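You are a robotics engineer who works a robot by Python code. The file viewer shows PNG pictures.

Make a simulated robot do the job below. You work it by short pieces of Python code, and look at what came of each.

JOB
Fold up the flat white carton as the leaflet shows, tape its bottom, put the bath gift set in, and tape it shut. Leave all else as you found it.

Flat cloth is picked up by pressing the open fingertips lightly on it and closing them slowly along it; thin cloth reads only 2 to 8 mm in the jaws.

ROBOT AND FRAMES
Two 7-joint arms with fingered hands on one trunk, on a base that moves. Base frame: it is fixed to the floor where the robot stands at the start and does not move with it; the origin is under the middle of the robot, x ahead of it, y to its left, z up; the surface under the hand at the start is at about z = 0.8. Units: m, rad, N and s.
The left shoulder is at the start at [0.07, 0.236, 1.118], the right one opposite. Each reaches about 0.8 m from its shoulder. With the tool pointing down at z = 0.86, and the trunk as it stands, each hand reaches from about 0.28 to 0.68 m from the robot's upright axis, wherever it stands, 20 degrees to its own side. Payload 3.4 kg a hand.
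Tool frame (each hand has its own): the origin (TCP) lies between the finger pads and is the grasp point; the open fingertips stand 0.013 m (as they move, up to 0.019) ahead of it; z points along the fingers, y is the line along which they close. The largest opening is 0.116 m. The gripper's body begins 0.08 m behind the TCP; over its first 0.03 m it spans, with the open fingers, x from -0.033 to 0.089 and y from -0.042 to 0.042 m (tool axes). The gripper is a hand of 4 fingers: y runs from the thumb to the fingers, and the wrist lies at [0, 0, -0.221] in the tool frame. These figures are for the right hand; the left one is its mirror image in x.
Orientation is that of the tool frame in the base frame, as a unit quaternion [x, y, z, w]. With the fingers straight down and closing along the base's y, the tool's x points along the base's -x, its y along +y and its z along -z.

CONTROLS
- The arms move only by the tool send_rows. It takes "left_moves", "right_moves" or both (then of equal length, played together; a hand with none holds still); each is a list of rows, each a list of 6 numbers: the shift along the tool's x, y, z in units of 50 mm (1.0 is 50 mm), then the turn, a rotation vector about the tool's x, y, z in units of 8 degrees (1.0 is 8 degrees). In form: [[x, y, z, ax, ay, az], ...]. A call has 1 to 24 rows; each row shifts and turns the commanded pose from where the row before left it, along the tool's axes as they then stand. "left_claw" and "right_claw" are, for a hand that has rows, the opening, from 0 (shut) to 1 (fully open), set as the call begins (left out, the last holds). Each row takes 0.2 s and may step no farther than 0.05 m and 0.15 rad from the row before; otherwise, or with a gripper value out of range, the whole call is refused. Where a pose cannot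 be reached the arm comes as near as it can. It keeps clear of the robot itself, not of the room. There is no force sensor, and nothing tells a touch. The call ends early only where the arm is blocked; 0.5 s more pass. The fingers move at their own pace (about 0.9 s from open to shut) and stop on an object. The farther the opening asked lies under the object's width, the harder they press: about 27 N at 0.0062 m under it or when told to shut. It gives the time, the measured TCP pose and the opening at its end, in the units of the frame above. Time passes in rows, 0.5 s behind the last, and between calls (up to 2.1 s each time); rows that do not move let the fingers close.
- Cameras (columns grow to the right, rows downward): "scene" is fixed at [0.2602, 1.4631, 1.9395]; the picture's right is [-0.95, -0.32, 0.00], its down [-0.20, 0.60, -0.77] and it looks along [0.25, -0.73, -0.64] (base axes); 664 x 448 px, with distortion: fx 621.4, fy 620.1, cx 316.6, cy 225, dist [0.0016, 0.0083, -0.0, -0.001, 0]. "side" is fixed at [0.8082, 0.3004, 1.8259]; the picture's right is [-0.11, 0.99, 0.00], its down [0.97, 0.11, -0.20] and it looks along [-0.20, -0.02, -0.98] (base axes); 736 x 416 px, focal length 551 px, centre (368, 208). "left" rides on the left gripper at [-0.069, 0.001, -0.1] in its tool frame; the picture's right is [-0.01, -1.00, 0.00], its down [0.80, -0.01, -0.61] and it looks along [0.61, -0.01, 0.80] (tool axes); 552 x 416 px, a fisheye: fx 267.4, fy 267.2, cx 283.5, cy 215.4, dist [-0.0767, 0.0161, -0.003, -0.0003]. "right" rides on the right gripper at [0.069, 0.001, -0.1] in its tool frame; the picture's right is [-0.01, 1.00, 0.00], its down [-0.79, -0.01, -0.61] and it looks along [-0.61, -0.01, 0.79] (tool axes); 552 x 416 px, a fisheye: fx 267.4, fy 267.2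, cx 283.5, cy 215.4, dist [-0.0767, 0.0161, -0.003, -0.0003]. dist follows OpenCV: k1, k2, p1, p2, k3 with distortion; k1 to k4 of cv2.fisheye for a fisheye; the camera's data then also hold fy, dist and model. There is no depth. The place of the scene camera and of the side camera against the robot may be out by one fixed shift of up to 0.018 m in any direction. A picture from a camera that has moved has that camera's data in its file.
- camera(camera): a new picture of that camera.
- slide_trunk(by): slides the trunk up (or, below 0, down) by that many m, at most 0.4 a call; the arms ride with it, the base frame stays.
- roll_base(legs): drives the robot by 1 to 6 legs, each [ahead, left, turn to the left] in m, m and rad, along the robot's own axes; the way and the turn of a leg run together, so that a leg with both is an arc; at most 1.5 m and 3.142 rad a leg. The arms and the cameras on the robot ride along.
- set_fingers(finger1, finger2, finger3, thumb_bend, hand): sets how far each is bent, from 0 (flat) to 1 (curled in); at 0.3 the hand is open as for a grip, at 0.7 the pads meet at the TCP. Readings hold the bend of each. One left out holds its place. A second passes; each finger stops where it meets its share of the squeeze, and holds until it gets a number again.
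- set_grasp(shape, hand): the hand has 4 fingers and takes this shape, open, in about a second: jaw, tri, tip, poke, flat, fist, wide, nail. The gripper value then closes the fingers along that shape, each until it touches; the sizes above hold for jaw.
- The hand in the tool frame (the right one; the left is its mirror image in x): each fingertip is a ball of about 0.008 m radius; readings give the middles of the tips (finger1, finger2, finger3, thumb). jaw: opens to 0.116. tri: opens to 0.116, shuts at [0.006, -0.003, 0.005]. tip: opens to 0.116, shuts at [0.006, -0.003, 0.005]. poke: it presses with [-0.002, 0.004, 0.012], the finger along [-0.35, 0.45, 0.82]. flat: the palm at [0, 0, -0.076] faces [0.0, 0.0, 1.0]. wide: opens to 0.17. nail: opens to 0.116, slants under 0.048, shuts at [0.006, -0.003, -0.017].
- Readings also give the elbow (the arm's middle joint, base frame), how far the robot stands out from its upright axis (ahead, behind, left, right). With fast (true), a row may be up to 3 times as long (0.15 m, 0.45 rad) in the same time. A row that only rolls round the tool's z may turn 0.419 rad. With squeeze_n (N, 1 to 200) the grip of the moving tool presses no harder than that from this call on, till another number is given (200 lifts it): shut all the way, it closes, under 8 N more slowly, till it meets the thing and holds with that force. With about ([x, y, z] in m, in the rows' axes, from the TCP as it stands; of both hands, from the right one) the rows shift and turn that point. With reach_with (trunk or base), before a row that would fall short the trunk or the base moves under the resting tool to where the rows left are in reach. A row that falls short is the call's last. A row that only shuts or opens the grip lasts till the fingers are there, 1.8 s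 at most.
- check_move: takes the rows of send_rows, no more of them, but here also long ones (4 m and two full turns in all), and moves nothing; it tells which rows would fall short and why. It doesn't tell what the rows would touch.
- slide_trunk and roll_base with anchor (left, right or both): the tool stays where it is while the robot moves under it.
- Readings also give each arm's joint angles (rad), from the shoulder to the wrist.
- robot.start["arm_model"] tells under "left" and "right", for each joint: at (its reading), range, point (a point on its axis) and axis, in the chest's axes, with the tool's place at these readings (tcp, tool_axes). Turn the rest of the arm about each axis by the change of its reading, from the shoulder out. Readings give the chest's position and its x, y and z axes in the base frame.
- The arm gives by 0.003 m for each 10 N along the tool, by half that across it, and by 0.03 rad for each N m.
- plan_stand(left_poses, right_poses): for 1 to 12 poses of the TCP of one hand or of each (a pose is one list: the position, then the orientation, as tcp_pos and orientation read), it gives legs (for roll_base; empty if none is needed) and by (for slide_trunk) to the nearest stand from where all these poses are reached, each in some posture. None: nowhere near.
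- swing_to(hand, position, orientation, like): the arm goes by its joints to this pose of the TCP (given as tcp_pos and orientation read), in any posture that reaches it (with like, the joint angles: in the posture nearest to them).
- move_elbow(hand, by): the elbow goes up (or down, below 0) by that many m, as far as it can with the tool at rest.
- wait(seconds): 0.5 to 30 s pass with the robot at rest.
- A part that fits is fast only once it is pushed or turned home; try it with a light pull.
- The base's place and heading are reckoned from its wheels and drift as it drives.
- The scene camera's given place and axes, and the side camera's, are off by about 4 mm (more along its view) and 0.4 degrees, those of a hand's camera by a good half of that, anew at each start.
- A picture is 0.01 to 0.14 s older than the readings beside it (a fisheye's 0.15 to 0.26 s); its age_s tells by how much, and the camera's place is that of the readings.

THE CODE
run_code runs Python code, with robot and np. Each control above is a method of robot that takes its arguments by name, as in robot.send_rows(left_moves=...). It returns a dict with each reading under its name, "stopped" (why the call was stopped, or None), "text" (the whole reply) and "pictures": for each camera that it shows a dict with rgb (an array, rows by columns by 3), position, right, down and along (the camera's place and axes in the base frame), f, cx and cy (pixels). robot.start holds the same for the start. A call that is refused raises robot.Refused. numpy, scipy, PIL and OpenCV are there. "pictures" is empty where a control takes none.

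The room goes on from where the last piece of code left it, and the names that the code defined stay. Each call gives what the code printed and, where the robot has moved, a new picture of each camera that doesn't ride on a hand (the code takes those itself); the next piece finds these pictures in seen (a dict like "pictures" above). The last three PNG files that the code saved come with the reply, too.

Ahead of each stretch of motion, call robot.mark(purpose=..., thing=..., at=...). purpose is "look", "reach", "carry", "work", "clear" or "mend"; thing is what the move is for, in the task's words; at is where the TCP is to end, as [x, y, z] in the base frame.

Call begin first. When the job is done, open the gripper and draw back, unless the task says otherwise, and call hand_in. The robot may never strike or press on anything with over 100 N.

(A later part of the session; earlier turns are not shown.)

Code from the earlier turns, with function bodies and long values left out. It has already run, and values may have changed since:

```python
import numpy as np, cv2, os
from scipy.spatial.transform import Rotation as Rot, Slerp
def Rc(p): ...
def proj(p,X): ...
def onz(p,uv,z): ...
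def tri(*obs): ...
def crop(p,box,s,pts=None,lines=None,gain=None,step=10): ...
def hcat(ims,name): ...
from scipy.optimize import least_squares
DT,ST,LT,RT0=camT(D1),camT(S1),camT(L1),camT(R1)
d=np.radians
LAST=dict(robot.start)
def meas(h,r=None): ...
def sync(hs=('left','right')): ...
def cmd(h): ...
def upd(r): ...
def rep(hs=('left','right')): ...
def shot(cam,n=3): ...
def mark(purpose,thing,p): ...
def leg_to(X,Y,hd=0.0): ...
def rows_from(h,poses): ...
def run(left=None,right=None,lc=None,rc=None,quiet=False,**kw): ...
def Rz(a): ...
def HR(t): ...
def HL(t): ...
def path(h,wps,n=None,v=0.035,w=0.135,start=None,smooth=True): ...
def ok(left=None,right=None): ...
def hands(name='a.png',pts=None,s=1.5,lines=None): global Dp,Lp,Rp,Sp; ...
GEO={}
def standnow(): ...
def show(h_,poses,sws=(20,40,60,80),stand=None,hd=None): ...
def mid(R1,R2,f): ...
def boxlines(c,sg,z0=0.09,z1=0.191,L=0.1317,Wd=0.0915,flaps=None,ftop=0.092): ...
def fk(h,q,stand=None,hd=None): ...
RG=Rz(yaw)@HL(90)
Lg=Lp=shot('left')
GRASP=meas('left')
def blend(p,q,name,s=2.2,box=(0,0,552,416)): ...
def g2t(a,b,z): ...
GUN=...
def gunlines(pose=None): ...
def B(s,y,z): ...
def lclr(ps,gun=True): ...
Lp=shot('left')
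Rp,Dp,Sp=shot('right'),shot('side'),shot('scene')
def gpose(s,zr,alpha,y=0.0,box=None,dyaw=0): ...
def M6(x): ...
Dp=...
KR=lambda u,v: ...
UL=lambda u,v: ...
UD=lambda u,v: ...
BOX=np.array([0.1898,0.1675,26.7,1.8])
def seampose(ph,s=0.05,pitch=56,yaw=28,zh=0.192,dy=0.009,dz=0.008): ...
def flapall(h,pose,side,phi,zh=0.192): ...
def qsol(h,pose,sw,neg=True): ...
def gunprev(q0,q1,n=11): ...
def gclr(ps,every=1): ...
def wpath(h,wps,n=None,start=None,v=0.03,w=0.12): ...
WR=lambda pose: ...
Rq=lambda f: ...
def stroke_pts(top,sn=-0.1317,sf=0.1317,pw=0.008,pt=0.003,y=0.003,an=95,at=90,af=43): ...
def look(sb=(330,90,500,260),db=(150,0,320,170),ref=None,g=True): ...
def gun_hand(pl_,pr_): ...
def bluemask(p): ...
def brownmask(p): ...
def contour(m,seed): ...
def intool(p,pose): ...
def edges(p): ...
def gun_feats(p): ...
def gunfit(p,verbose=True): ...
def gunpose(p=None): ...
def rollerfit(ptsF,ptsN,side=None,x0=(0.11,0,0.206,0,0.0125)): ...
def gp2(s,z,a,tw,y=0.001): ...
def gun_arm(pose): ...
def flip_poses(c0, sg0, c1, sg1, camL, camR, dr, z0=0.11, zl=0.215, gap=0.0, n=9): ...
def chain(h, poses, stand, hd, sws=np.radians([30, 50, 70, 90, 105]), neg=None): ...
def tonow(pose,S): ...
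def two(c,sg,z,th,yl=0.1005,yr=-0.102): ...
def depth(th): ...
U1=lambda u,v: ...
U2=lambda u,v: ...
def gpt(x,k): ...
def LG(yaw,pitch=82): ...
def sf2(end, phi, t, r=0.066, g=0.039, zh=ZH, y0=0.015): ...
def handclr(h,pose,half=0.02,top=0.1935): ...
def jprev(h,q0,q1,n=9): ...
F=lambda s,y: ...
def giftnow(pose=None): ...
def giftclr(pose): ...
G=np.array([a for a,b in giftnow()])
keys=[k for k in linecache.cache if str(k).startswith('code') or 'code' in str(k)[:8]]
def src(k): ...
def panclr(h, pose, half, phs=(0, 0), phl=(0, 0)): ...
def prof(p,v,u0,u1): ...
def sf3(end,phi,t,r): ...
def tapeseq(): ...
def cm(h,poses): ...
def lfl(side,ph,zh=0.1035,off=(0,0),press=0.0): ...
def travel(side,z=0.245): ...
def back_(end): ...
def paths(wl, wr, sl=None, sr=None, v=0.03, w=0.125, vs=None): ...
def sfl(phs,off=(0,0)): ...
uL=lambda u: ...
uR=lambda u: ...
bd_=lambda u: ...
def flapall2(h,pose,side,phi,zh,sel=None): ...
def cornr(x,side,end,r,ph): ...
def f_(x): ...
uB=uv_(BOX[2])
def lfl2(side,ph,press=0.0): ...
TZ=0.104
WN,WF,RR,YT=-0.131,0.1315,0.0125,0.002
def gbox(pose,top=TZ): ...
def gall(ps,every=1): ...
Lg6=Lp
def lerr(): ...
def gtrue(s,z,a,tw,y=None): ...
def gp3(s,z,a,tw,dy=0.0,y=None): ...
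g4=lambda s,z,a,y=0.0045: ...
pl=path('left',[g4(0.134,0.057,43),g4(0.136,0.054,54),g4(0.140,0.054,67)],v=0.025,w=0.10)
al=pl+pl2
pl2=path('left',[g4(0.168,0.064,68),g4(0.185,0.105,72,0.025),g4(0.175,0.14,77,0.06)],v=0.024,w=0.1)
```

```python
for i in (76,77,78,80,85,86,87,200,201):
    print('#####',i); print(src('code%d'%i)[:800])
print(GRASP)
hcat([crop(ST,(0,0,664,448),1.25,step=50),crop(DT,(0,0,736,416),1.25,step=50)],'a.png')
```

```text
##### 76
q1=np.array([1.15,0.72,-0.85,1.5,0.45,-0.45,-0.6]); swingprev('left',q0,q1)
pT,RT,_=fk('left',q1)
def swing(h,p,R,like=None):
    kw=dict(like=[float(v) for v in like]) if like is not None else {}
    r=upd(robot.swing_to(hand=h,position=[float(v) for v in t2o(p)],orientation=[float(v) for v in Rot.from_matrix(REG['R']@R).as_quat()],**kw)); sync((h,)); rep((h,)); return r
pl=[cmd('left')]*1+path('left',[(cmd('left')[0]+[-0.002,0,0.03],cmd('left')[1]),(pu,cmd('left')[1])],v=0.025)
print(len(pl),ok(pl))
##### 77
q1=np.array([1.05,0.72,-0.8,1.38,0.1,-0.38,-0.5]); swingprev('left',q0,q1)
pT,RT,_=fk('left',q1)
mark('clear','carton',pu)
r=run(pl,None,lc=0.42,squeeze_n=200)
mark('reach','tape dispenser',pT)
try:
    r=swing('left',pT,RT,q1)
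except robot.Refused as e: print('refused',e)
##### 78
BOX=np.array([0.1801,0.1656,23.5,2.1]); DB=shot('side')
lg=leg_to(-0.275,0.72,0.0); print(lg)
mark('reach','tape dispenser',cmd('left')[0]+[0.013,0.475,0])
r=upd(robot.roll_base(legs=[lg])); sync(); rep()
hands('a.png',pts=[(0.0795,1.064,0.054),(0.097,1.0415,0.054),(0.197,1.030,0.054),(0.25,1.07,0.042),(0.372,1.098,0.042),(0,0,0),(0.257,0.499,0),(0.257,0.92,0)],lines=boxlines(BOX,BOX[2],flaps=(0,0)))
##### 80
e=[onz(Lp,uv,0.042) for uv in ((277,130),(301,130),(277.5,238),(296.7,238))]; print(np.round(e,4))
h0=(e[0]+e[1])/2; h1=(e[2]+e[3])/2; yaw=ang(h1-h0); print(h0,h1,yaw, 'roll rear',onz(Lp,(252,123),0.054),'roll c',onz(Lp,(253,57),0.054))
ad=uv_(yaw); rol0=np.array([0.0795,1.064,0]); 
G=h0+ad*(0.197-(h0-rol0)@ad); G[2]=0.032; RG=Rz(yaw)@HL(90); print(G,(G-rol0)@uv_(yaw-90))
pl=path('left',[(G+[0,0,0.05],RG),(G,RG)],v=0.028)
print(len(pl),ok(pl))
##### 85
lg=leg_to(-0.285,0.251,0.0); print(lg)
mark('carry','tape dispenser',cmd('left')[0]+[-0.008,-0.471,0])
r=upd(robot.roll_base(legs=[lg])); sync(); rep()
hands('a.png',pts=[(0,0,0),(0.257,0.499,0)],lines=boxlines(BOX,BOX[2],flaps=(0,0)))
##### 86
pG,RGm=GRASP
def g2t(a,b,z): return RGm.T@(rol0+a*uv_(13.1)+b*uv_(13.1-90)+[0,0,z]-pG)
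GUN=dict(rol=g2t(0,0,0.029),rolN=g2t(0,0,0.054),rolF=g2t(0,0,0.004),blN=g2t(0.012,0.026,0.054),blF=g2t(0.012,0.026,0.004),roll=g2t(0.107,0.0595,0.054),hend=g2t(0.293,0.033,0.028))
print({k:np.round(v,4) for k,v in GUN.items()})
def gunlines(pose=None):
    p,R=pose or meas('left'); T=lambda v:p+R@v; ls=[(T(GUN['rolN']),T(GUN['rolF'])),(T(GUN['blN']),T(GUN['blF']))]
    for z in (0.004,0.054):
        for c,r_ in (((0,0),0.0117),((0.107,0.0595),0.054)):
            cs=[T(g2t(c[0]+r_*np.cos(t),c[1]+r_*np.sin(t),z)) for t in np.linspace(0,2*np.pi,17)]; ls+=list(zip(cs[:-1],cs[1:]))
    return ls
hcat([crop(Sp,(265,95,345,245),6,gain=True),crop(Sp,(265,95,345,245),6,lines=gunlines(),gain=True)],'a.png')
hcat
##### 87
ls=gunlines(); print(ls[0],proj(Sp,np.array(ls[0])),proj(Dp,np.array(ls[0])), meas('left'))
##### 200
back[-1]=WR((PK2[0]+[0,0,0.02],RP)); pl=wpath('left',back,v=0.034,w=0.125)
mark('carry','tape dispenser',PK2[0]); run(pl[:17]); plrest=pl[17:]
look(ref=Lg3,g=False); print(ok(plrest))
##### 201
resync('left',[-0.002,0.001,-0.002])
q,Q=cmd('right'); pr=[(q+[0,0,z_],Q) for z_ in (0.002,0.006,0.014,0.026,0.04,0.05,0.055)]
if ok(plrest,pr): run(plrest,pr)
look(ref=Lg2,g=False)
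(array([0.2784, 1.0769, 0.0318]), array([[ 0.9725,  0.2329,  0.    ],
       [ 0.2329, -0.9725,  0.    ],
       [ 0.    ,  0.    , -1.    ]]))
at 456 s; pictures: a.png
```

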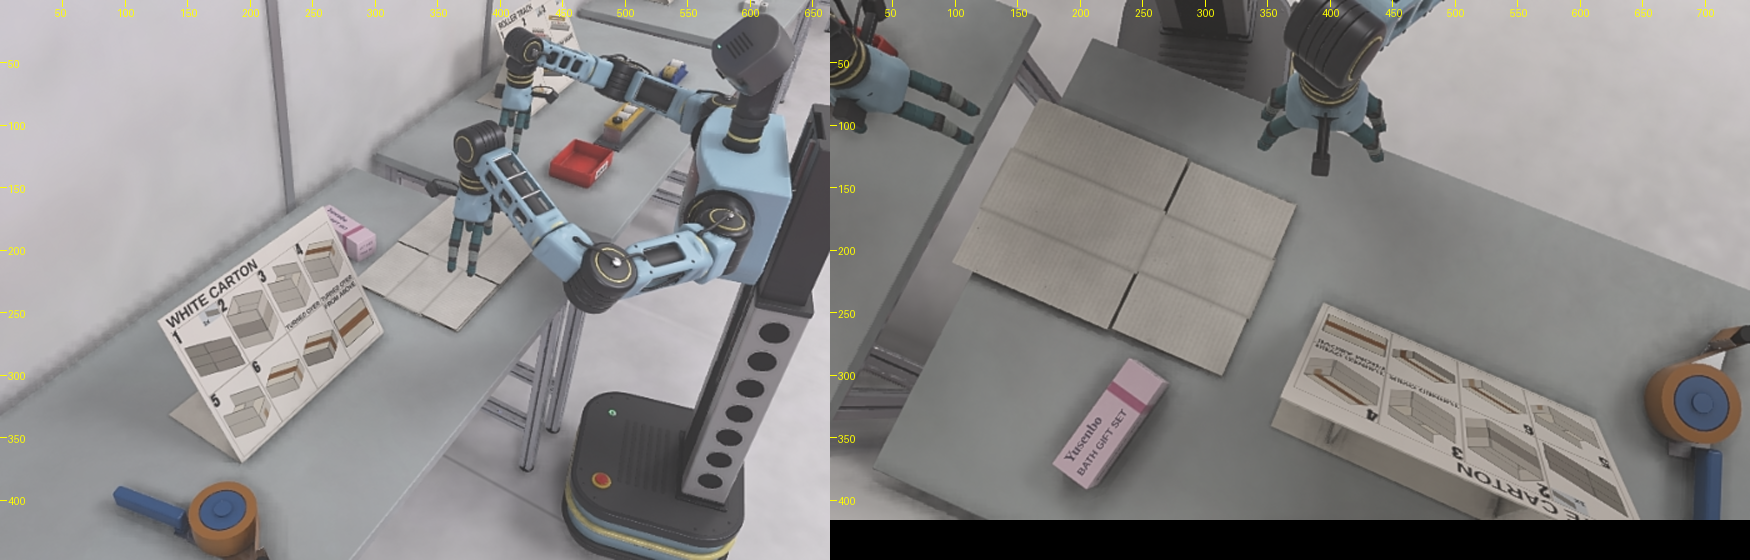

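```python
pR,RRm=meas('right'); Cc=RRm.T@(Rp['position']-pR); Mc=RRm.T@Rc(Rp)
def camat(p,R):
    q=dict(Rp); q['position']=p+R@Cc; M=R@Mc; q['right'],q['down'],q['along']=M.T; return q
ear=np.array([B(WN,y_,z_) for y_,z_ in ((-0.024,0.104),(0.024,0.104),(0.024,0.054),(-0.024,0.054))])
st_,hd=standnow(); SR_=st_+Rz(hd)@GEO['right']['S']; res=[]
for x in np.arange(-0.02,0.13,0.02):
  for y in np.arange(-0.12,0.07,0.02):
    for z in (0.16,0.19):
      for psi in (20,35,50,65,80):
        for pt in (45,60,75,88):
            R=Rz(psi-90)@HR(pt)@Rz(180); p=np.array([x,y,z])
            if np.linalg.norm(p-0.221*R[:,2]-SR_)<0.28: continue
            c=camat(p,R)
            if (c['position']-ear.mean(0))@(-uB)<0.02: continue
            uv=proj(c,ear)
            if not(((uv[:,0]>205)&(uv[:,0]<360)&(uv[:,1]>25)&(uv[:,1]<300)).all() or ((uv[:,1]<135)&(uv[:,1]>25)&(uv[:,0]>130)&(uv[:,0]<440)).all()): continue
            res.append((cv2.contourArea(uv.astype(np.float32)),np.degrees(Rot.from_matrix(R@RRm.T).magnitude()),x,y,z,psi,pt,*uv.mean(0)))
res=np.array(sorted(res,reverse=True)); np.set_printoptions(suppress=True)
print(res[:8].round(2)); print(res[res[:,1]<62][:8].round(2))
CP=(np.array([0.16,0.60,0.21]),Rz(25)@HL(88))
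show('left',[cmd('left'),CP],sws=(50,70,90,105))
pl=wpath('left',[WR(CP)],v=0.03,w=0.125); print(len(pl)); gall(pl); print(ok(pl))
```

```text
[[1252.59   31.07    0.02    0.02    0.16   80.     45.    266.65   81.71]
 [1186.12   31.07    0.     -0.02    0.16   80.     45.    236.61   67.08]
 [1160.77   31.07   -0.02   -0.04    0.16   80.     45.    222.91   52.94]
 [1149.59   31.07    0.02    0.      0.16   80.     45.    252.28   83.83]
 [1075.93   31.07    0.04    0.06    0.16   80.     45.    305.27  102.97]
 [1067.71   31.07    0.     -0.04    0.16   80.     45.    225.66   70.25]
 [1061.53   31.07    0.04    0.04    0.16   80.     45.    286.48  103.08]
 [1048.42   31.07    0.02   -0.02    0.16   80.     45.    239.69   85.94]]
[[1252.59   31.07    0.02    0.02    0.16   80.     45.    266.65   81.71]
 [1186.12   31.07    0.     -0.02    0.16   80.     45.    236.61   67.08]
 [1160.77   31.07   -0.02   -0.04    0.16   80.     45.    222.91   52.94]
 [1149.59   31.07    0.02    0.      0.16   80.     45.    252.28   83.83]
 [1075.93   31.07    0.04    0.06    0.16   80.     45.    305.27  102.97]
 [1067.71   31.07    0.     -0.04    0.16   80.     45.    225.66   70.25]
 [1061.53   31.07    0.04    0.04    0.16   80.     45.    286.48  103.08]
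 [1048.42   31.07    0.02   -0.02    0.16   80.     45.    239.69   85.94]]
[0.306 0.336 0.339] 50:(1.7|1.9 -0.6 -2.2) 50:(1.7|-1.3 0.6 1.0) 70:(1.7|2.4 -0.4 -2.5) 70:(1.7|-0.7 0.4 0.7) 90:(1.7|0.2 0.3 -0.1) 105:(1.7|-2.3 -0.4 2.6) 105:(1.7|0.9 0.4 -0.6)
[0.16 0.6  0.21] 70:(1.7|1.4 -1.9 -0.6) 70:(1.7|-1.7 1.9 2.5) 90:(1.7|1.7 -1.6 -0.6) 90:(1.7|-1.5 1.6 2.5) 105:(1.7|1.8 -1.4 -0.7) 105:(1.7|-1.3 1.4 2.5) 105:(1.7|1.8 -1.4 -0.7) 105:(1.7|-1.3 1.4 2.5)
18
rol [0.175 0.064 0.137] zmin 0.125 xmin 0.211 box 0.043 leaf 0.129 rhand 0.1 rarm 0.249 hh 0.2023 wr [0.18 0.52 0.34] D 0.433
rol [0.176 0.078 0.13 ] zmin 0.117 xmin 0.212 box 0.040 leaf 0.119 rhand 0.1057 rarm 0.256 hh 0.2038 wr [0.18 0.52 0.34] D 0.432
rol [0.175 0.102 0.12 ] zmin 0.104 xmin 0.212 box 0.035 leaf 0.103 rhand 0.1151 rarm 0.269 hh 0.2081 wr [0.18 0.53 0.35] D 0.430
rol [0.173 0.127 0.111] zmin 0.092 xmin 0.211 box 0.033 leaf 0.089 rhand 0.1265 rarm 0.283 hh 0.2145 wr [0.18 0.54 0.36] D 0.429
rol [0.168 0.153 0.104] zmin 0.083 xmin 0.206 box 0.037 leaf 0.076 rhand 0.1378 rarm 0.299 hh 0.2229 wr [0.18 0.54 0.36] D 0.427
rol [0.161 0.18  0.099] zmin 0.076 xmin 0.196 box 0.055 leaf 0.067 rhand 0.1513 rarm 0.316 hh 0.2325 wr [0.17 0.55 0.37] D 0.426
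rol [0.153 0.206 0.097] zmin 0.072 xmin 0.175 box 0.063 leaf 0.062 rhand 0.1653 rarm 0.335 hh 0.243 wr [0.17 0.55 0.37] D 0.425
rol [0.143 0.233 0.097] zmin 0.070 xmin 0.152 box 0.073 leaf 0.051 rhand 0.1804 rarm 0.354 hh 0.2539 wr [0.17 0.56 0.38] D 0.424
rol [0.131 0.26  0.1  ] zmin 0.072 xmin 0.129 box 0.084 leaf 0.031 rhand 0.197 rarm 0.373 hh 0.2659 wr [0.17 0.56 0.38] D 0.423
rol [0.119 0.285 0.105] zmin 0.076 xmin 0.105 box 0.096 leaf 0.023 rhand 0.2147 rarm 0.393 hh 0.279 wr [0.17 0.57 0.39] D 0.422
rol [0.105 0.31  0.113] zmin 0.083 xmin 0.081 box 0.109 leaf 0.025 rhand 0.2333 rarm 0.413 hh 0.2931 wr [0.17 0.57 0.4 ] D 0.422
rol [0.09  0.334 0.123] zmin 0.092 xmin 0.058 box 0.122 leaf 0.031 rhand 0.2527 rarm 0.433 hh 0.3082 wr [0.16 0.58 0.4 ] D 0.421
rol [0.074 0.356 0.136] zmin 0.105 xmin 0.034 box 0.139 leaf 0.040 rhand 0.2724 rarm 0.452 hh 0.324 wr [0.16 0.59 0.41] D 0.421
rol [0.059 0.377 0.152] zmin 0.120 xmin 0.012 box 0.158 leaf 0.051 rhand 0.2925 rarm 0.471 hh 0.3404 wr [0.16 0.59 0.41] D 0.421
rol [0.043 0.395 0.169] zmin 0.138 xmin -0.010 box 0.178 leaf 0.066 rhand 0.3127 rarm 0.487 hh 0.3573 wr [0.16 0.6  0.42] D 0.421
rol [0.027 0.412 0.189] zmin 0.159 xmin -0.030 box 0.199 leaf 0.083 rhand 0.3317 rarm 0.501 hh 0.3745 wr [0.16 0.6  0.43] D 0.422
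rol [0.017 0.421 0.202] zmin 0.172 xmin -0.041 box 0.212 leaf 0.095 rhand 0.343 rarm 0.509 hh 0.3849 wr [0.16 0.61 0.43] D 0.422
rol [0.014 0.423 0.206] zmin 0.177 xmin -0.044 box 0.217 leaf 0.100 rhand 0.3468 rarm 0.511 hh 0.3884 wr [0.16 0.61 0.43] D 0.422
True
at 456 s; pictures: scene, side
```

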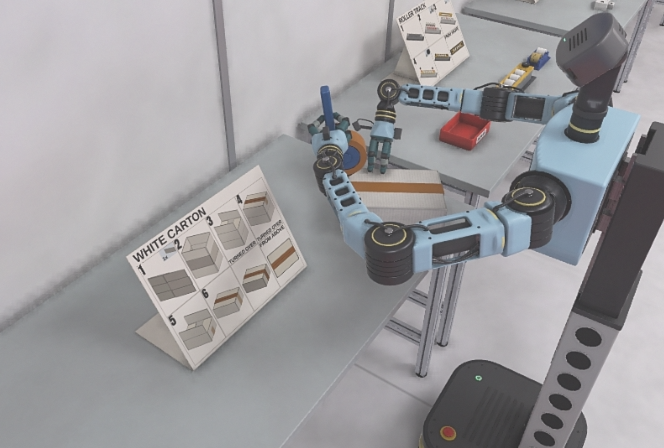

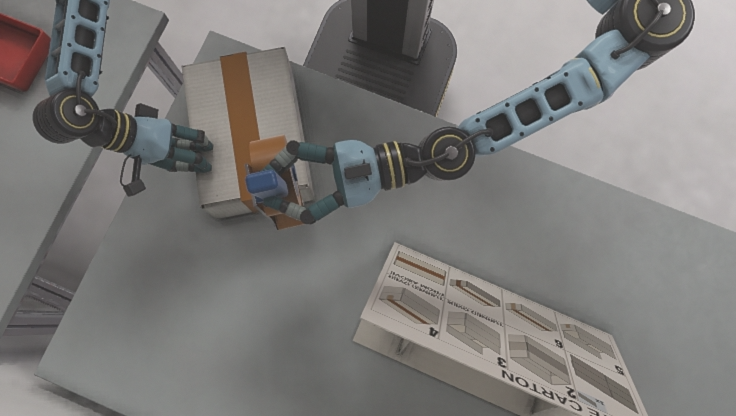

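```python
CP=(np.array([0.135,0.62,0.215]),Rz(18)@HL(90))
qa=np.array(LAST['left_joint angles']); qb=qsol('left',CP,90); print(qa.round(2),qb.round(2))
Rj=lambda f:fk('left',qa*(1-f)+qb*f)[1]
W0=WR(cmd('left'))[0]; W1=WR(CP)[0]
wps=[(W0+(W1-W0)*f+np.array([-0.045,0.0,0.03])*np.sin(np.pi*f),Rj(f)) for f in (0.15,0.33,0.5,0.67,0.84)]+[WR(CP)]
pl=wpath('left',wps,v=0.03,w=0.125); print(len(pl)); gall(pl)
q,Q=cmd('right'); RV=(np.array([0.02,0.015,0.165]),Rz(-10)@HR(45)@Rz(180))
pr=path('right',[(q+[0,0,0.025],Q),(np.array([0.19,0.085,0.168]),mid(Q,RV[1],0.3)),RV],v=0.025); pr=pr+[pr[-1]]*max(0,len(pl)-len(pr))
print(len(pr),[handclr('right',x,0.03,TZ) for x in pr[:14]],ok(pl,pr))
print(robot.check_move(left_moves=rows_from('left',pl))['text'])
```

```text
[ 1.41  0.94 -1.52  1.67  0.13  0.28 -0.01] [ 1.76  1.26 -1.67  1.79  1.65 -1.64 -0.75]
20
rol [0.178 0.063 0.141] zmin 0.130 xmin 0.213 box 0.047 leaf 0.129 rhand 0.1011 rarm 0.248 hh 0.206 wr [0.18 0.52 0.34] D 0.431
rol [0.186 0.071 0.146] zmin 0.134 xmin 0.220 box 0.055 leaf 0.120 rhand 0.111 rarm 0.254 hh 0.2186 wr [0.17 0.52 0.35] D 0.424
rol [0.199 0.087 0.152] zmin 0.139 xmin 0.231 box 0.069 leaf 0.106 rhand 0.1286 rarm 0.267 hh 0.2393 wr [0.16 0.53 0.36] D 0.414
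rol [0.211 0.106 0.157] zmin 0.143 xmin 0.241 box 0.085 leaf 0.097 rhand 0.1488 rarm 0.285 hh 0.2583 wr [0.15 0.54 0.37] D 0.404
rol [0.217 0.131 0.155] zmin 0.140 xmin 0.245 box 0.095 leaf 0.084 rhand 0.168 rarm 0.306 hh 0.2737 wr [0.14 0.54 0.38] D 0.395
rol [0.221 0.158 0.154] zmin 0.137 xmin 0.247 box 0.109 leaf 0.066 rhand 0.189 rarm 0.329 hh 0.2902 wr [0.14 0.55 0.39] D 0.386
rol [0.224 0.185 0.152] zmin 0.134 xmin 0.244 box 0.124 leaf 0.046 rhand 0.2112 rarm 0.355 hh 0.3073 wr [0.13 0.55 0.4 ] D 0.380
rol [0.217 0.215 0.146] zmin 0.125 xmin 0.221 box 0.135 leaf 0.048 rhand 0.2287 rarm 0.378 hh 0.3196 wr [0.12 0.56 0.4 ] D 0.375
rol [0.207 0.245 0.141] zmin 0.118 xmin 0.197 box 0.147 leaf 0.066 rhand 0.2465 rarm 0.402 hh 0.3328 wr [0.12 0.56 0.41] D 0.371
rol [0.197 0.274 0.136] zmin 0.111 xmin 0.173 box 0.154 leaf 0.080 rhand 0.2647 rarm 0.426 hh 0.346 wr [0.11 0.57 0.42] D 0.370
rol [0.178 0.302 0.132] zmin 0.105 xmin 0.142 box 0.156 leaf 0.085 rhand 0.2788 rarm 0.445 hh 0.3548 wr [0.11 0.58 0.42] D 0.371
rol [0.158 0.33  0.131] zmin 0.103 xmin 0.111 box 0.164 leaf 0.083 rhand 0.2946 rarm 0.465 hh 0.3646 wr [0.11 0.58 0.43] D 0.372
rol [0.136 0.356 0.132] zmin 0.103 xmin 0.080 box 0.174 leaf 0.083 rhand 0.3108 rarm 0.483 hh 0.3744 wr [0.11 0.59 0.43] D 0.374
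rol [0.111 0.38  0.137] zmin 0.107 xmin 0.048 box 0.183 leaf 0.084 rhand 0.3237 rarm 0.497 hh 0.3807 wr [0.11 0.59 0.43] D 0.377
rol [0.088 0.403 0.146] zmin 0.115 xmin 0.019 box 0.196 leaf 0.087 rhand 0.3369 rarm 0.509 hh 0.3882 wr [0.12 0.6  0.43] D 0.383
rol [0.065 0.424 0.158] zmin 0.127 xmin -0.009 box 0.210 leaf 0.092 rhand 0.3511 rarm 0.521 hh 0.3961 wr [0.12 0.6  0.44] D 0.388
rol [0.044 0.443 0.174] zmin 0.144 xmin -0.035 box 0.226 leaf 0.100 rhand 0.3636 rarm 0.53 hh 0.402 wr [0.13 0.61 0.44] D 0.394
rol [0.025 0.462 0.194] zmin 0.164 xmin -0.058 box 0.243 leaf 0.111 rhand 0.376 rarm 0.539 hh 0.4094 wr [0.13 0.62 0.44] D 0.400
rol [0.016 0.473 0.207] zmin 0.178 xmin -0.070 box 0.254 leaf 0.118 rhand 0.3844 rarm 0.544 hh 0.4145 wr [0.13 0.62 0.44] D 0.404
rol [0.013 0.477 0.212] zmin 0.183 xmin -0.074 box 0.258 leaf 0.121 rhand 0.3873 rarm 0.546 hh 0.4163 wr [0.14 0.62 0.44] D 0.406
20 [np.float64(-0.008), np.float64(-0.001), np.float64(0.012), np.float64(0.022), np.float64(0.03), np.float64(0.033), np.float64(0.033), np.float64(0.033), np.float64(0.033), np.float64(0.034), np.float64(0.037), np.float64(0.052), np.float64(0.074), np.float64(0.088)] True
every row is in reach
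left fingertips at the last pose, as now bent (base frame): [[0.56, 0.463, 1.011], [0.598, 0.461, 1.01], [0.597, 0.492, 1.01], [0.559, 0.494, 1.01]]
at 456 s; pictures: scene, side
```

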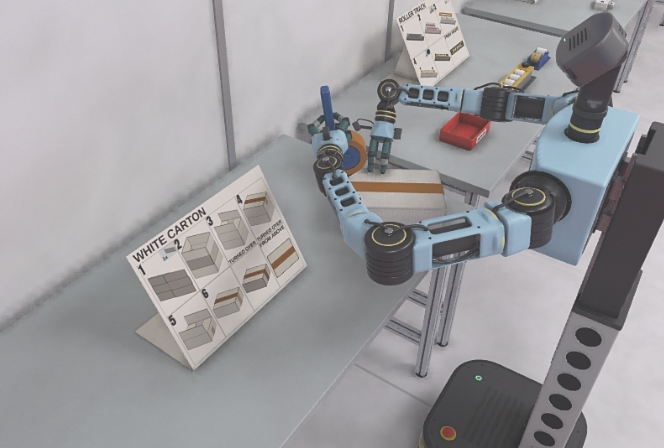

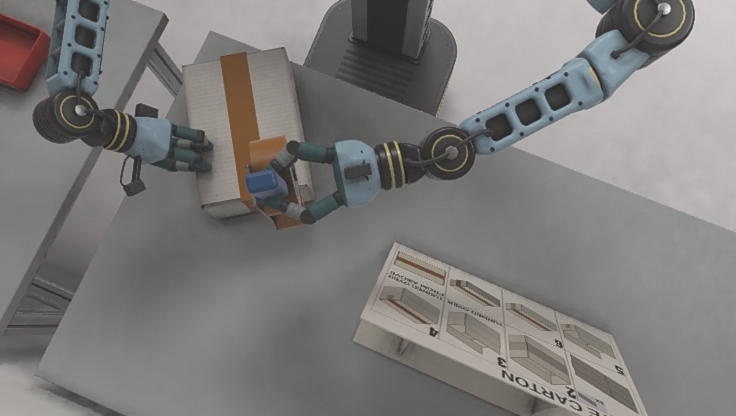

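```python
wps=[(W0+(W1-W0)*f+np.array([-0.06,0.0,0.03])*np.sin(np.pi*f),Rj(f)) for f in (0.15,0.33,0.5,0.67,0.84)]+[WR(CP)]
pl=wpath('left',wps,v=0.03,w=0.125); print(len(pl),lclr(pl).min(1),min(gbox(x) for x in pl))
pr=[(q+[0,0,0.003],Q)]+path('right',[(q+[0,0,0.028],Q),(np.array([0.19,0.085,0.17]),mid(Q,RV[1],0.3)),RV],v=0.022,start=(q+[0,0,0.003],Q))
if ok(pl,pr):
    mark('carry','tape dispenser',CP[0]); run(pl,pr)
    hands('a.png',lines=[(ear[i],ear[(i+1)%4]) for i in range(4)])
    Rz_=shot('right',6); Dz=shot('side',8); Sz=shot('scene',6)
    hcat([crop(Rz_,(170,0,370,170),5,gain=True,step=20),crop(Dz,(170,35,325,235),4.2,gain=True,step=20)],'b.png')
    crop(Sz,(325,150,470,255),8,gain=True).save('c.png')
```

```text
20 [0.054 0.103] 0.046
left tcp [0.1365 0.6207 0.2143] err mm [ 1.5  0.7 -0.7] rot deg [-0.2 -0.2 -0.1] gap 0.019 q [ 2.05  1.25 -2.01  1.81  1.72 -1.56 -0.76] elbow [-0.15  0.74  0.44]
right tcp [0.0195 0.0172 0.166 ] err mm [-0.5  2.2  1. ] rot deg [ 0.2  0.3 -0.1] gap 0.0 q [ 0.66  1.93 -1.07  2.34 -0.72  0.76 -1.44] elbow [-0.26 -0.25  0.46]
t 460.9 stopped None base [-0.308  0.248] chest z 0.393
at 461 s; pictures: scene, side, a.png, b.png, c.png
```

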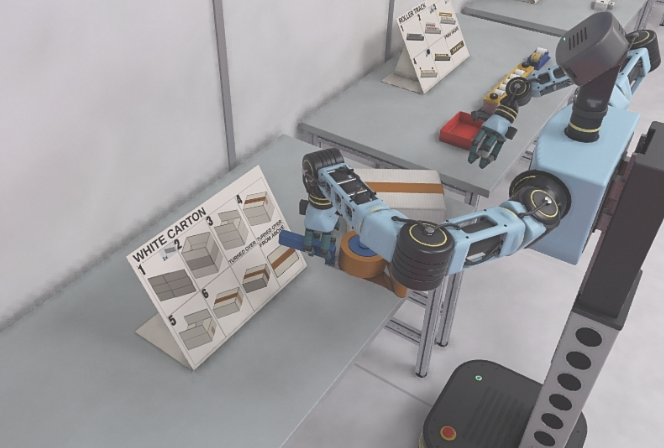

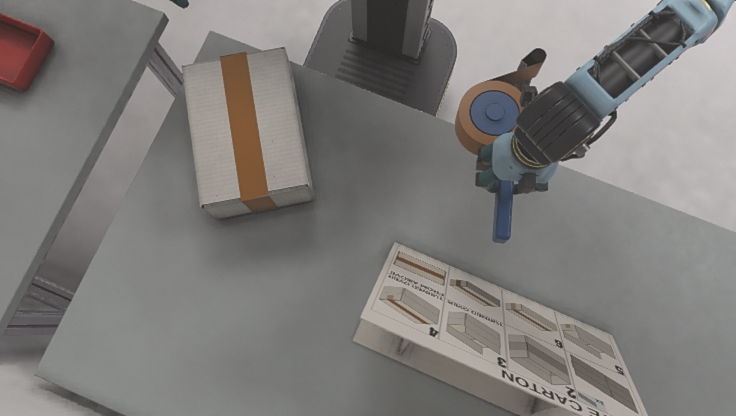

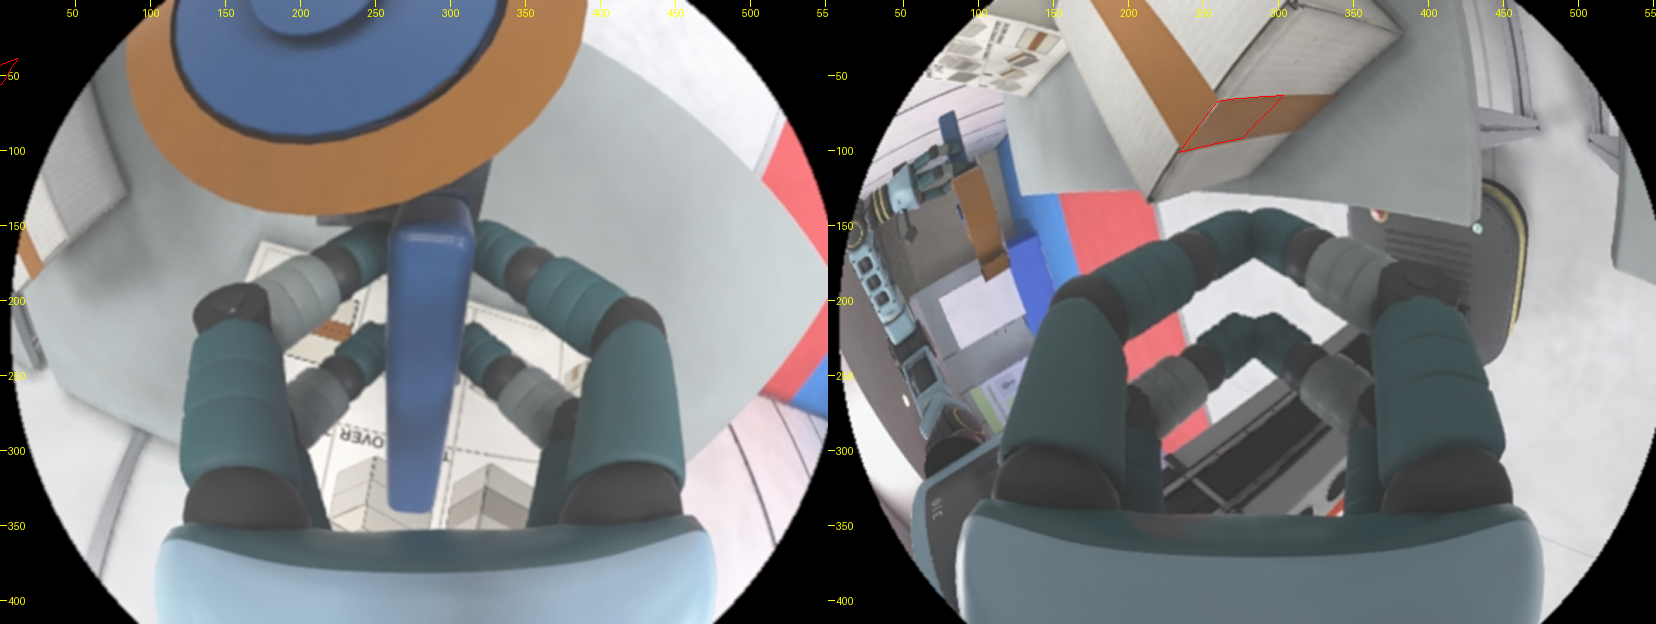

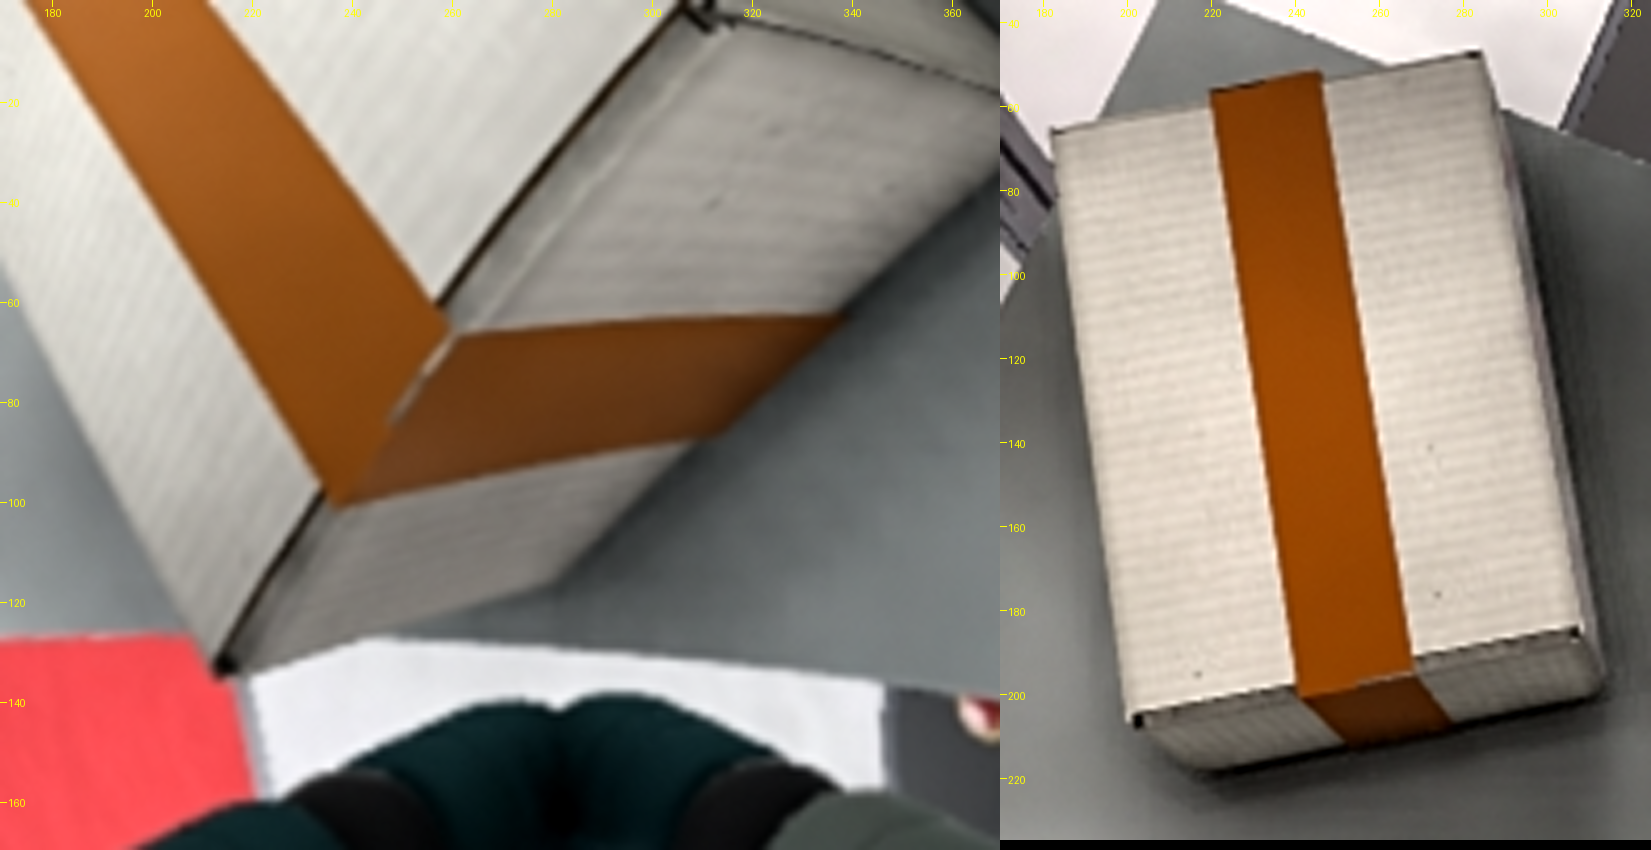

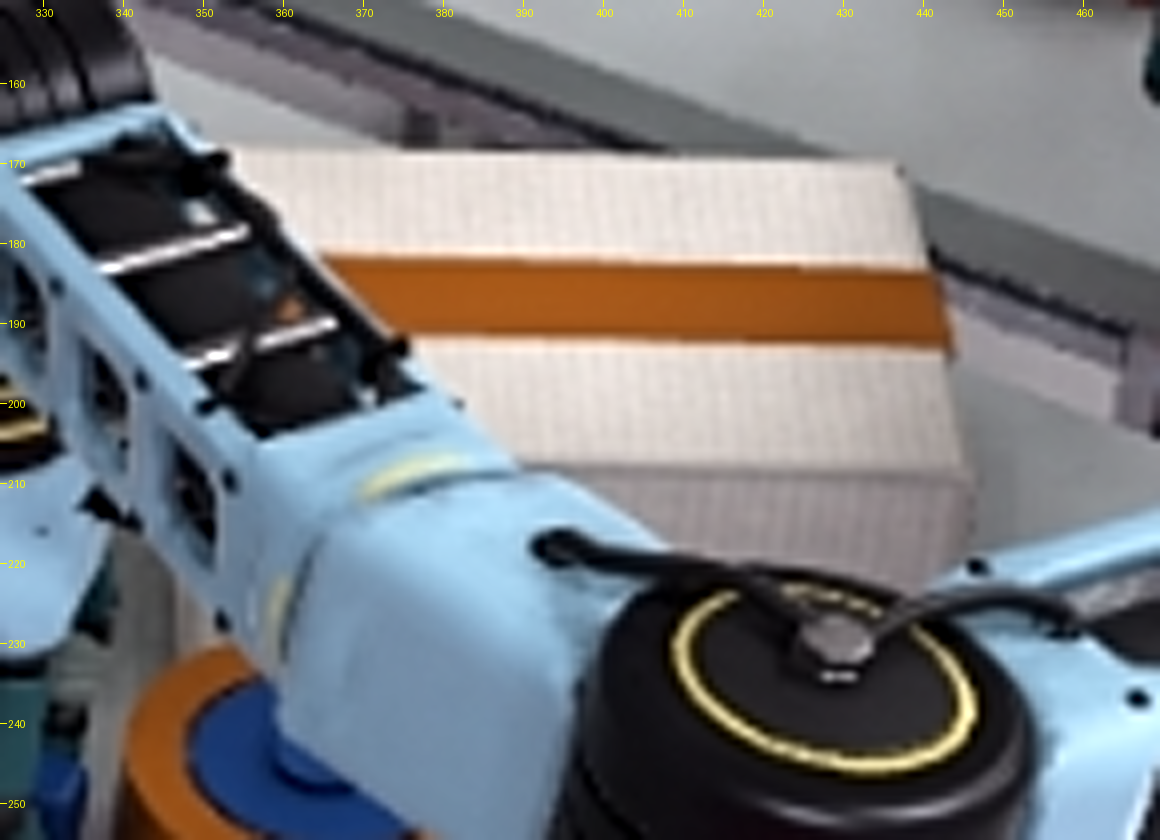

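```python
G0=np.array([0.2784,1.0769,0.0318]); RG0=GRASP[1]
lg=leg_to(-0.297,0.708,d(1.0)); print(lg)
mark('carry','tape dispenser',G0)
r=upd(robot.roll_base(legs=[lg])); sync(); rep(); print(standnow(),r['stopped'])
LF=[(0.257,0.499,0),(0.257,0.92,0),(0.41,0.92,0.263),(0.41,0.499,0.263)]
hands('a.png',pts=LF,lines=[((0,0.3,0),(0,1.6,0))]+boxlines(BOX[:2],BOX[2],0,TZ,Wd=0.093))
hcat([crop(Sp,(80,200,420,448),2.6,lines=gunlines(),step=20),crop(Dp,(540,120,736,416),2.6,lines=gunlines(),step=20)],'b.png')
```

```text
[0.02086718403404989, 0.4594739730681428, -0.00977224582141395]
left tcp [0.1444 1.0819 0.2151] err mm [0. 0. 0.] rot deg [0. 0. 0.] gap 0.0189 q [ 2.05  1.24 -2.    1.8   1.73 -1.56 -0.76] elbow [-0.14  1.2   0.43]
right tcp [0.0298 0.4771 0.1653] err mm [0. 0. 0.] rot deg [0. 0. 0.] gap 0.0 q [ 0.66  1.93 -1.07  2.34 -0.72  0.76 -1.44] elbow [-0.25  0.21  0.46]
t 463.9 stopped None base [-0.298  0.711] chest z 0.395
(array([-0.2962,  0.7102,  0.3946]), np.float64(1.846387339496787)) None
at 464 s; pictures: scene, side, a.png, b.png
```

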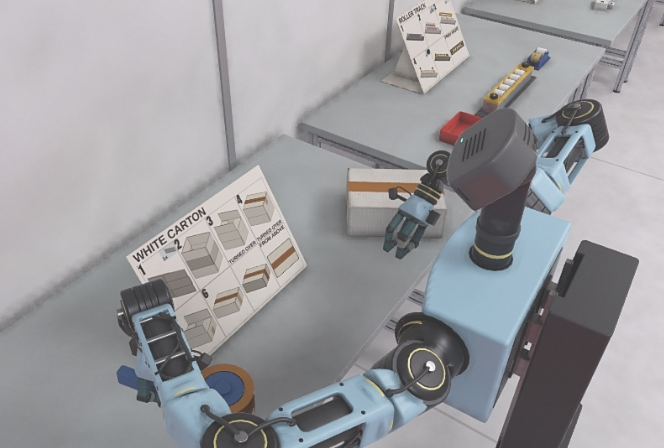

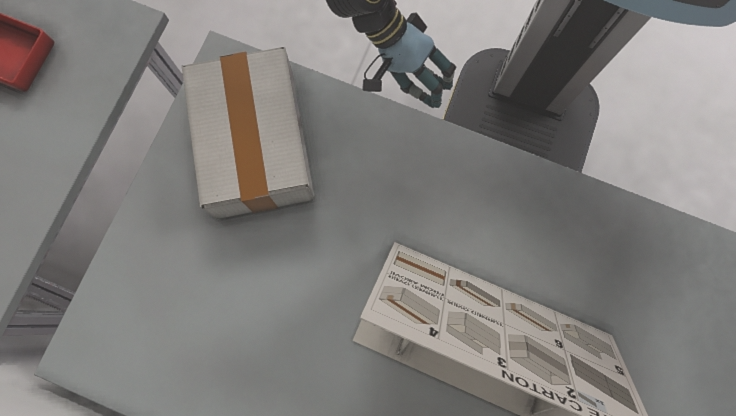

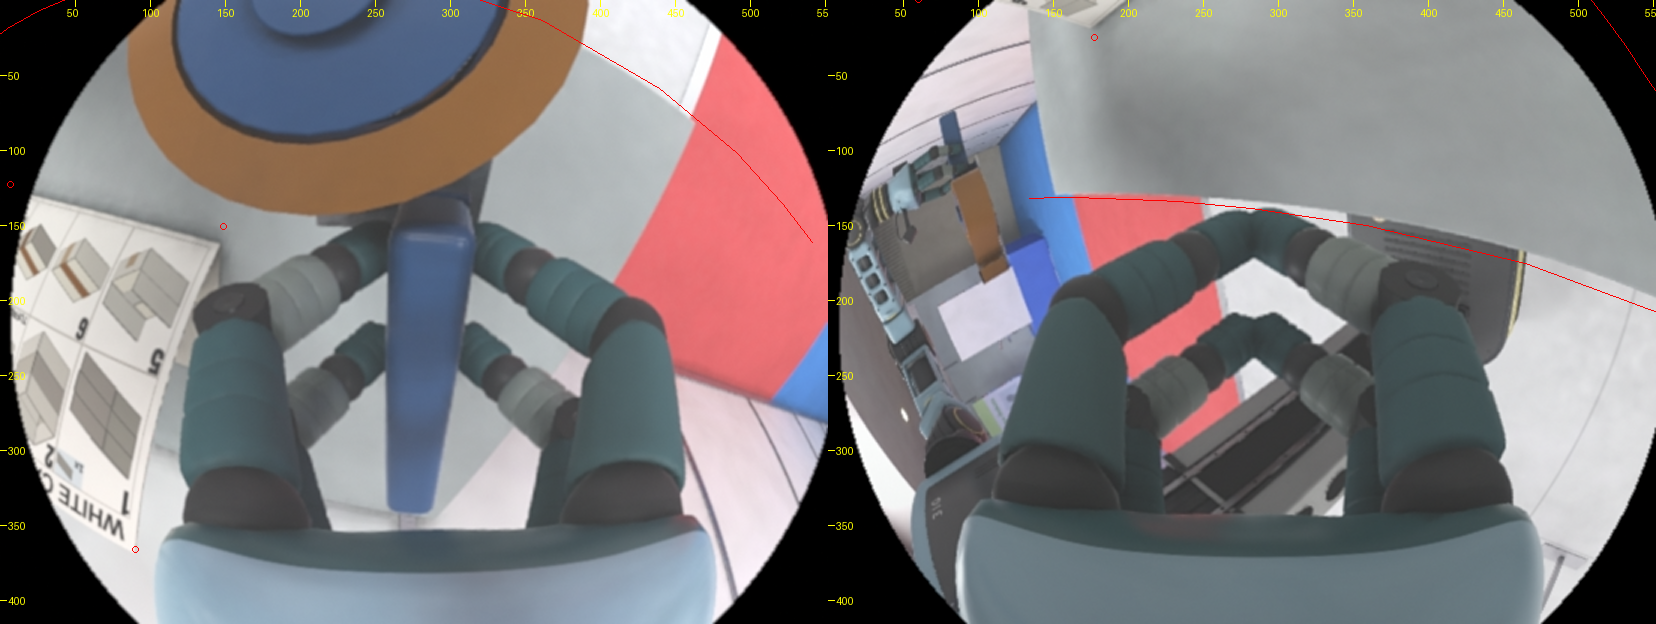

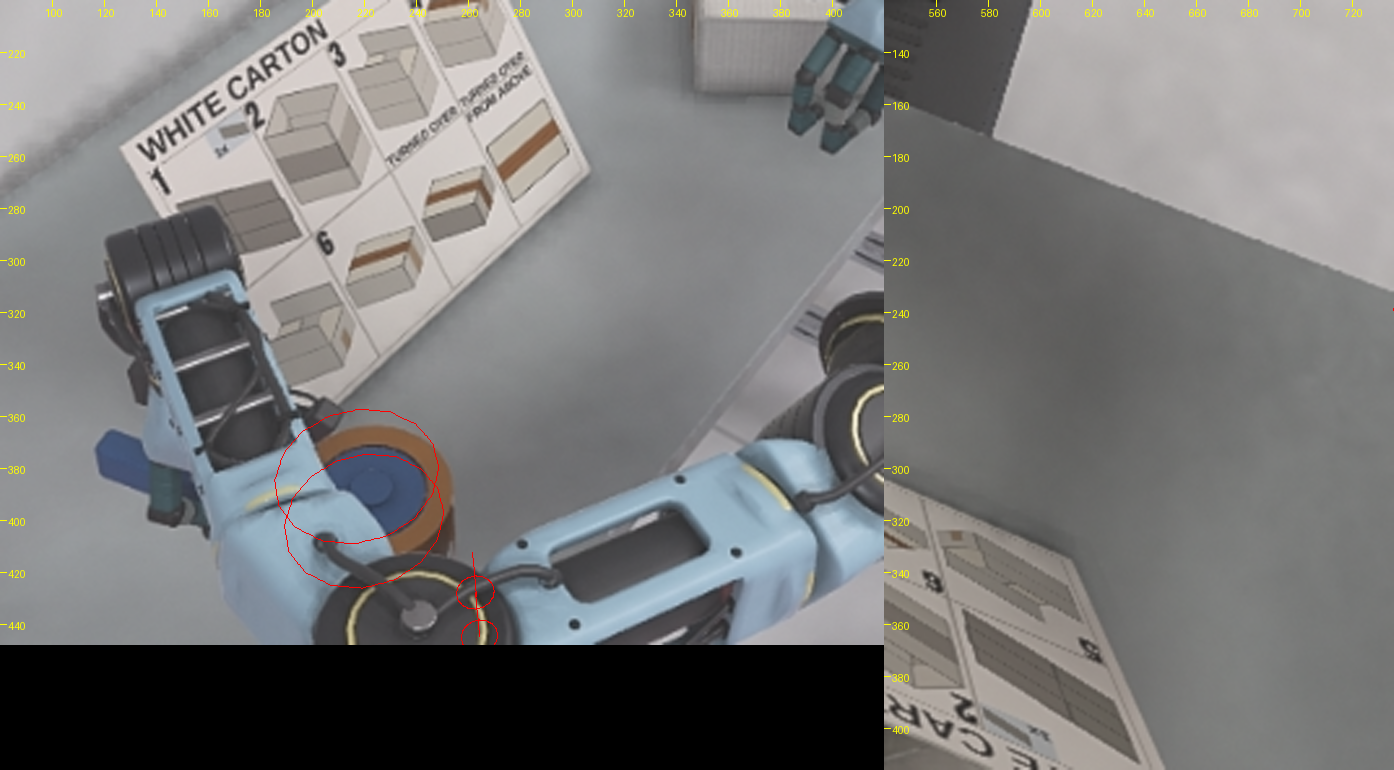

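```python
hcat([crop(Lp,(120,140,180,190),9,gain=True),crop(Lp,(60,335,120,385),9,gain=True),crop(Rp,(150,0,210,50),9,gain=True)],'a.png')
hcat([crop(ST,(175,350,215,385),12,gain=True),crop(DT,(595,315,635,350),12,gain=True),crop(ST,(110,240,150,275),12,gain=True)],'b.png')
blend(Lp,Lg,'c.png',1.5)
```

```text
at 464 s; pictures: a.png, b.png, c.png
```

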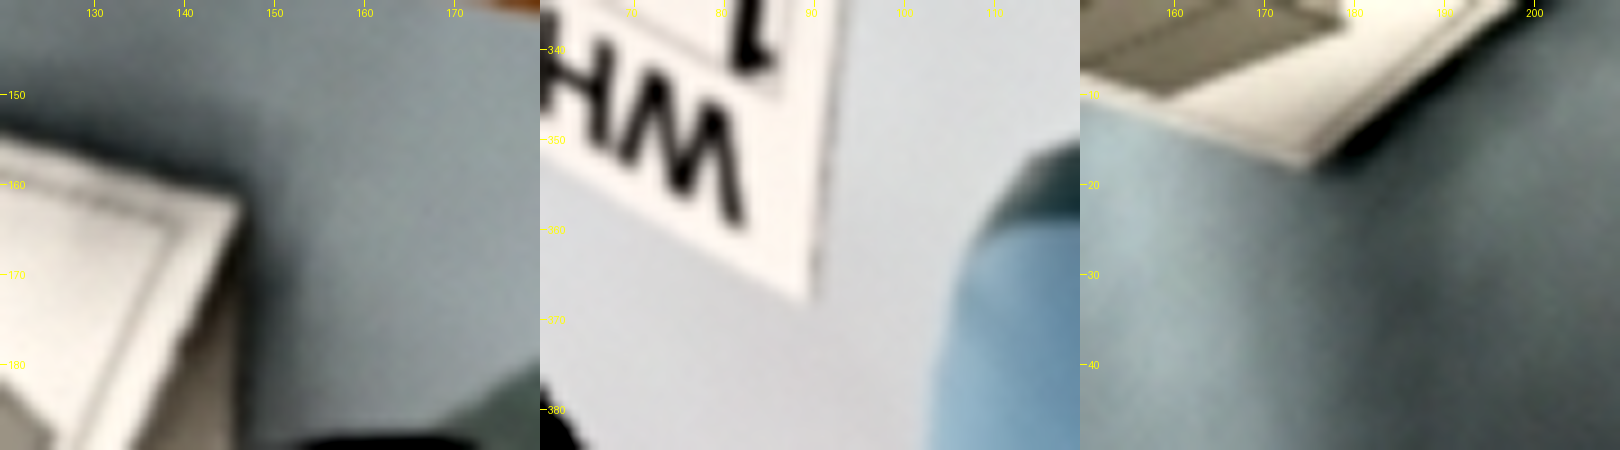

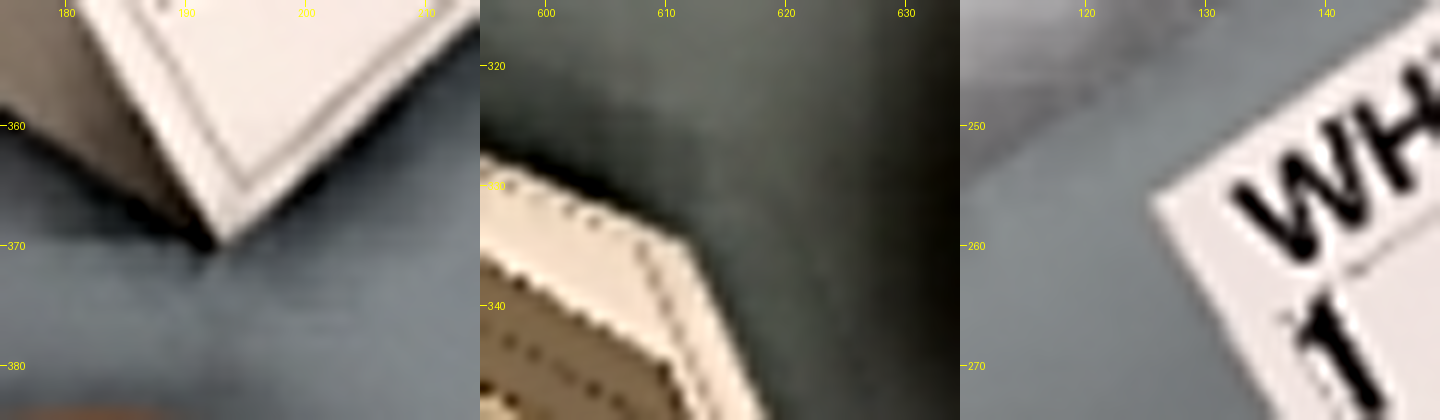

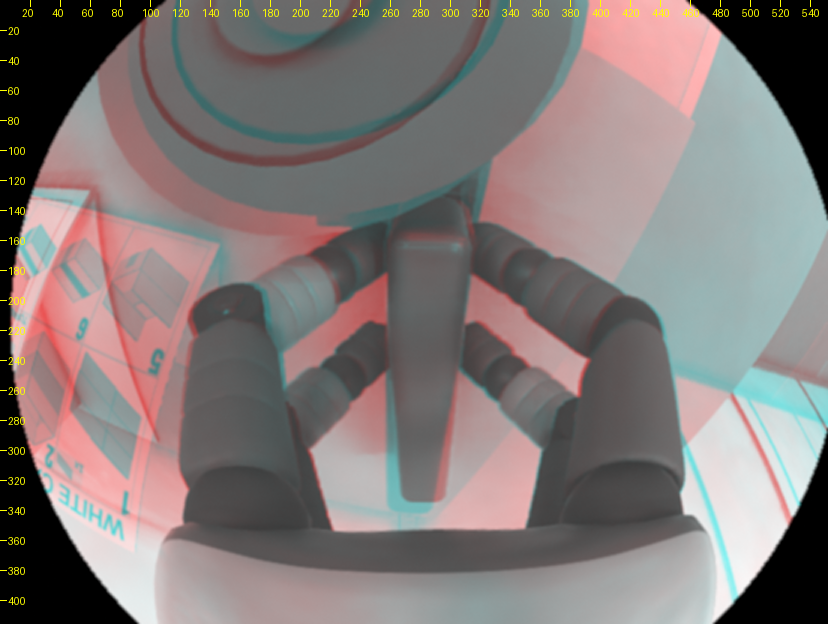

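```python
Xc,e_=tri((ST,(193,370)),(DT,(611.5,334.5))); print(Xc,e_)
Xh=onz(Lp,(146.5,162),0.002); Xr=onz(Rp,(175,18),0.002); print(Xh,Xr,'old fetch frame',onz(Lg,(61,126),0.002) if 'position' in Lg else None)
def rimpts(pic):
    a=np.asarray(pic['rgb'],float); br=(a[...,0]-a[...,2]>25)&(a[...,0]>a[...,1]+12)&(a[...,1]>a[...,2]+8); out=[];inn=[]
    for u in range(120,340,10):
        col=np.where(br[:175,u])[0]
        if len(col)>5:
            seg=np.split(col,np.where(np.diff(col)>2)[0]+1); sg=max(seg,key=len)
            out.append((u,sg[-1]+0.5))
            if sg[0]>3 and u<310: inn.append((u,sg[0]-0.5))
    return np.array(out),np.array(inn)
pL,RL=meas('left'); CcL=RL.T@(Lp['position']-pL); McL=RL.T@Rc(Lp); cam=dict(Lp); cam['position']=CcL; cam['right'],cam['down'],cam['along']=McL.T
def circ(r_): return np.array([g2t(0.107+r_*np.cos(t),0.0595+r_*np.sin(t),0.054) for t in np.linspace(-1.7,1.7,400)])
def fitgun(pic,hpts):
    o_,i_=rimpts(pic); H=np.array([g2t(0.293,0.033,0.041),g2t(0.176,0.033,0.041)])
    def f(x):
        M=Rot.from_rotvec(np.radians(x[:3])).as_matrix(); r=[]
        for pts,r_ in ((o_,0.054),(i_,0.0385)):
            q=proj(cam,circ(r_)@M.T+x[3:]*0.001); r+=[np.linalg.norm(q-p_,axis=1).min() for p_ in pts]
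        return np.r_[r,2*(proj(cam,H@M.T+x[3:]*0.001)-hpts).ravel(),x[0]*1.0,x[3:]*0.6]
    s=least_squares(f,np.array([0,0.5,0.5,0,0,0.])); return s.x.round(1),np.sqrt(np.mean(s.fun**2)).round(2)
print('first grip',fitgun(Lg,[(283,334),(285,156)])); print('now',fitgun(Lp,[(274,341),(288,153)]))
crop(Rp,(50,60,150,200),7,lines=gunlines(),pts=[pL+RL@GUN['hend']],gain=True).save('a.png')
```

```text
[0.2653 0.9204 0.005 ] [0.0002 0.0002]
[0.2743 0.9179 0.002 ] [0.2781 0.9253 0.002 ] old fetch frame [0.2697 0.919  0.002 ]
first grip (array([-10.9,   2.1,  -0.9,  -0.2,   1.6,   1.6]), np.float64(5.22))
now (array([-8. ,  6. ,  2.6, -0.3,  1.6,  1.6]), np.float64(5.04))
at 464 s; pictures: a.png
```

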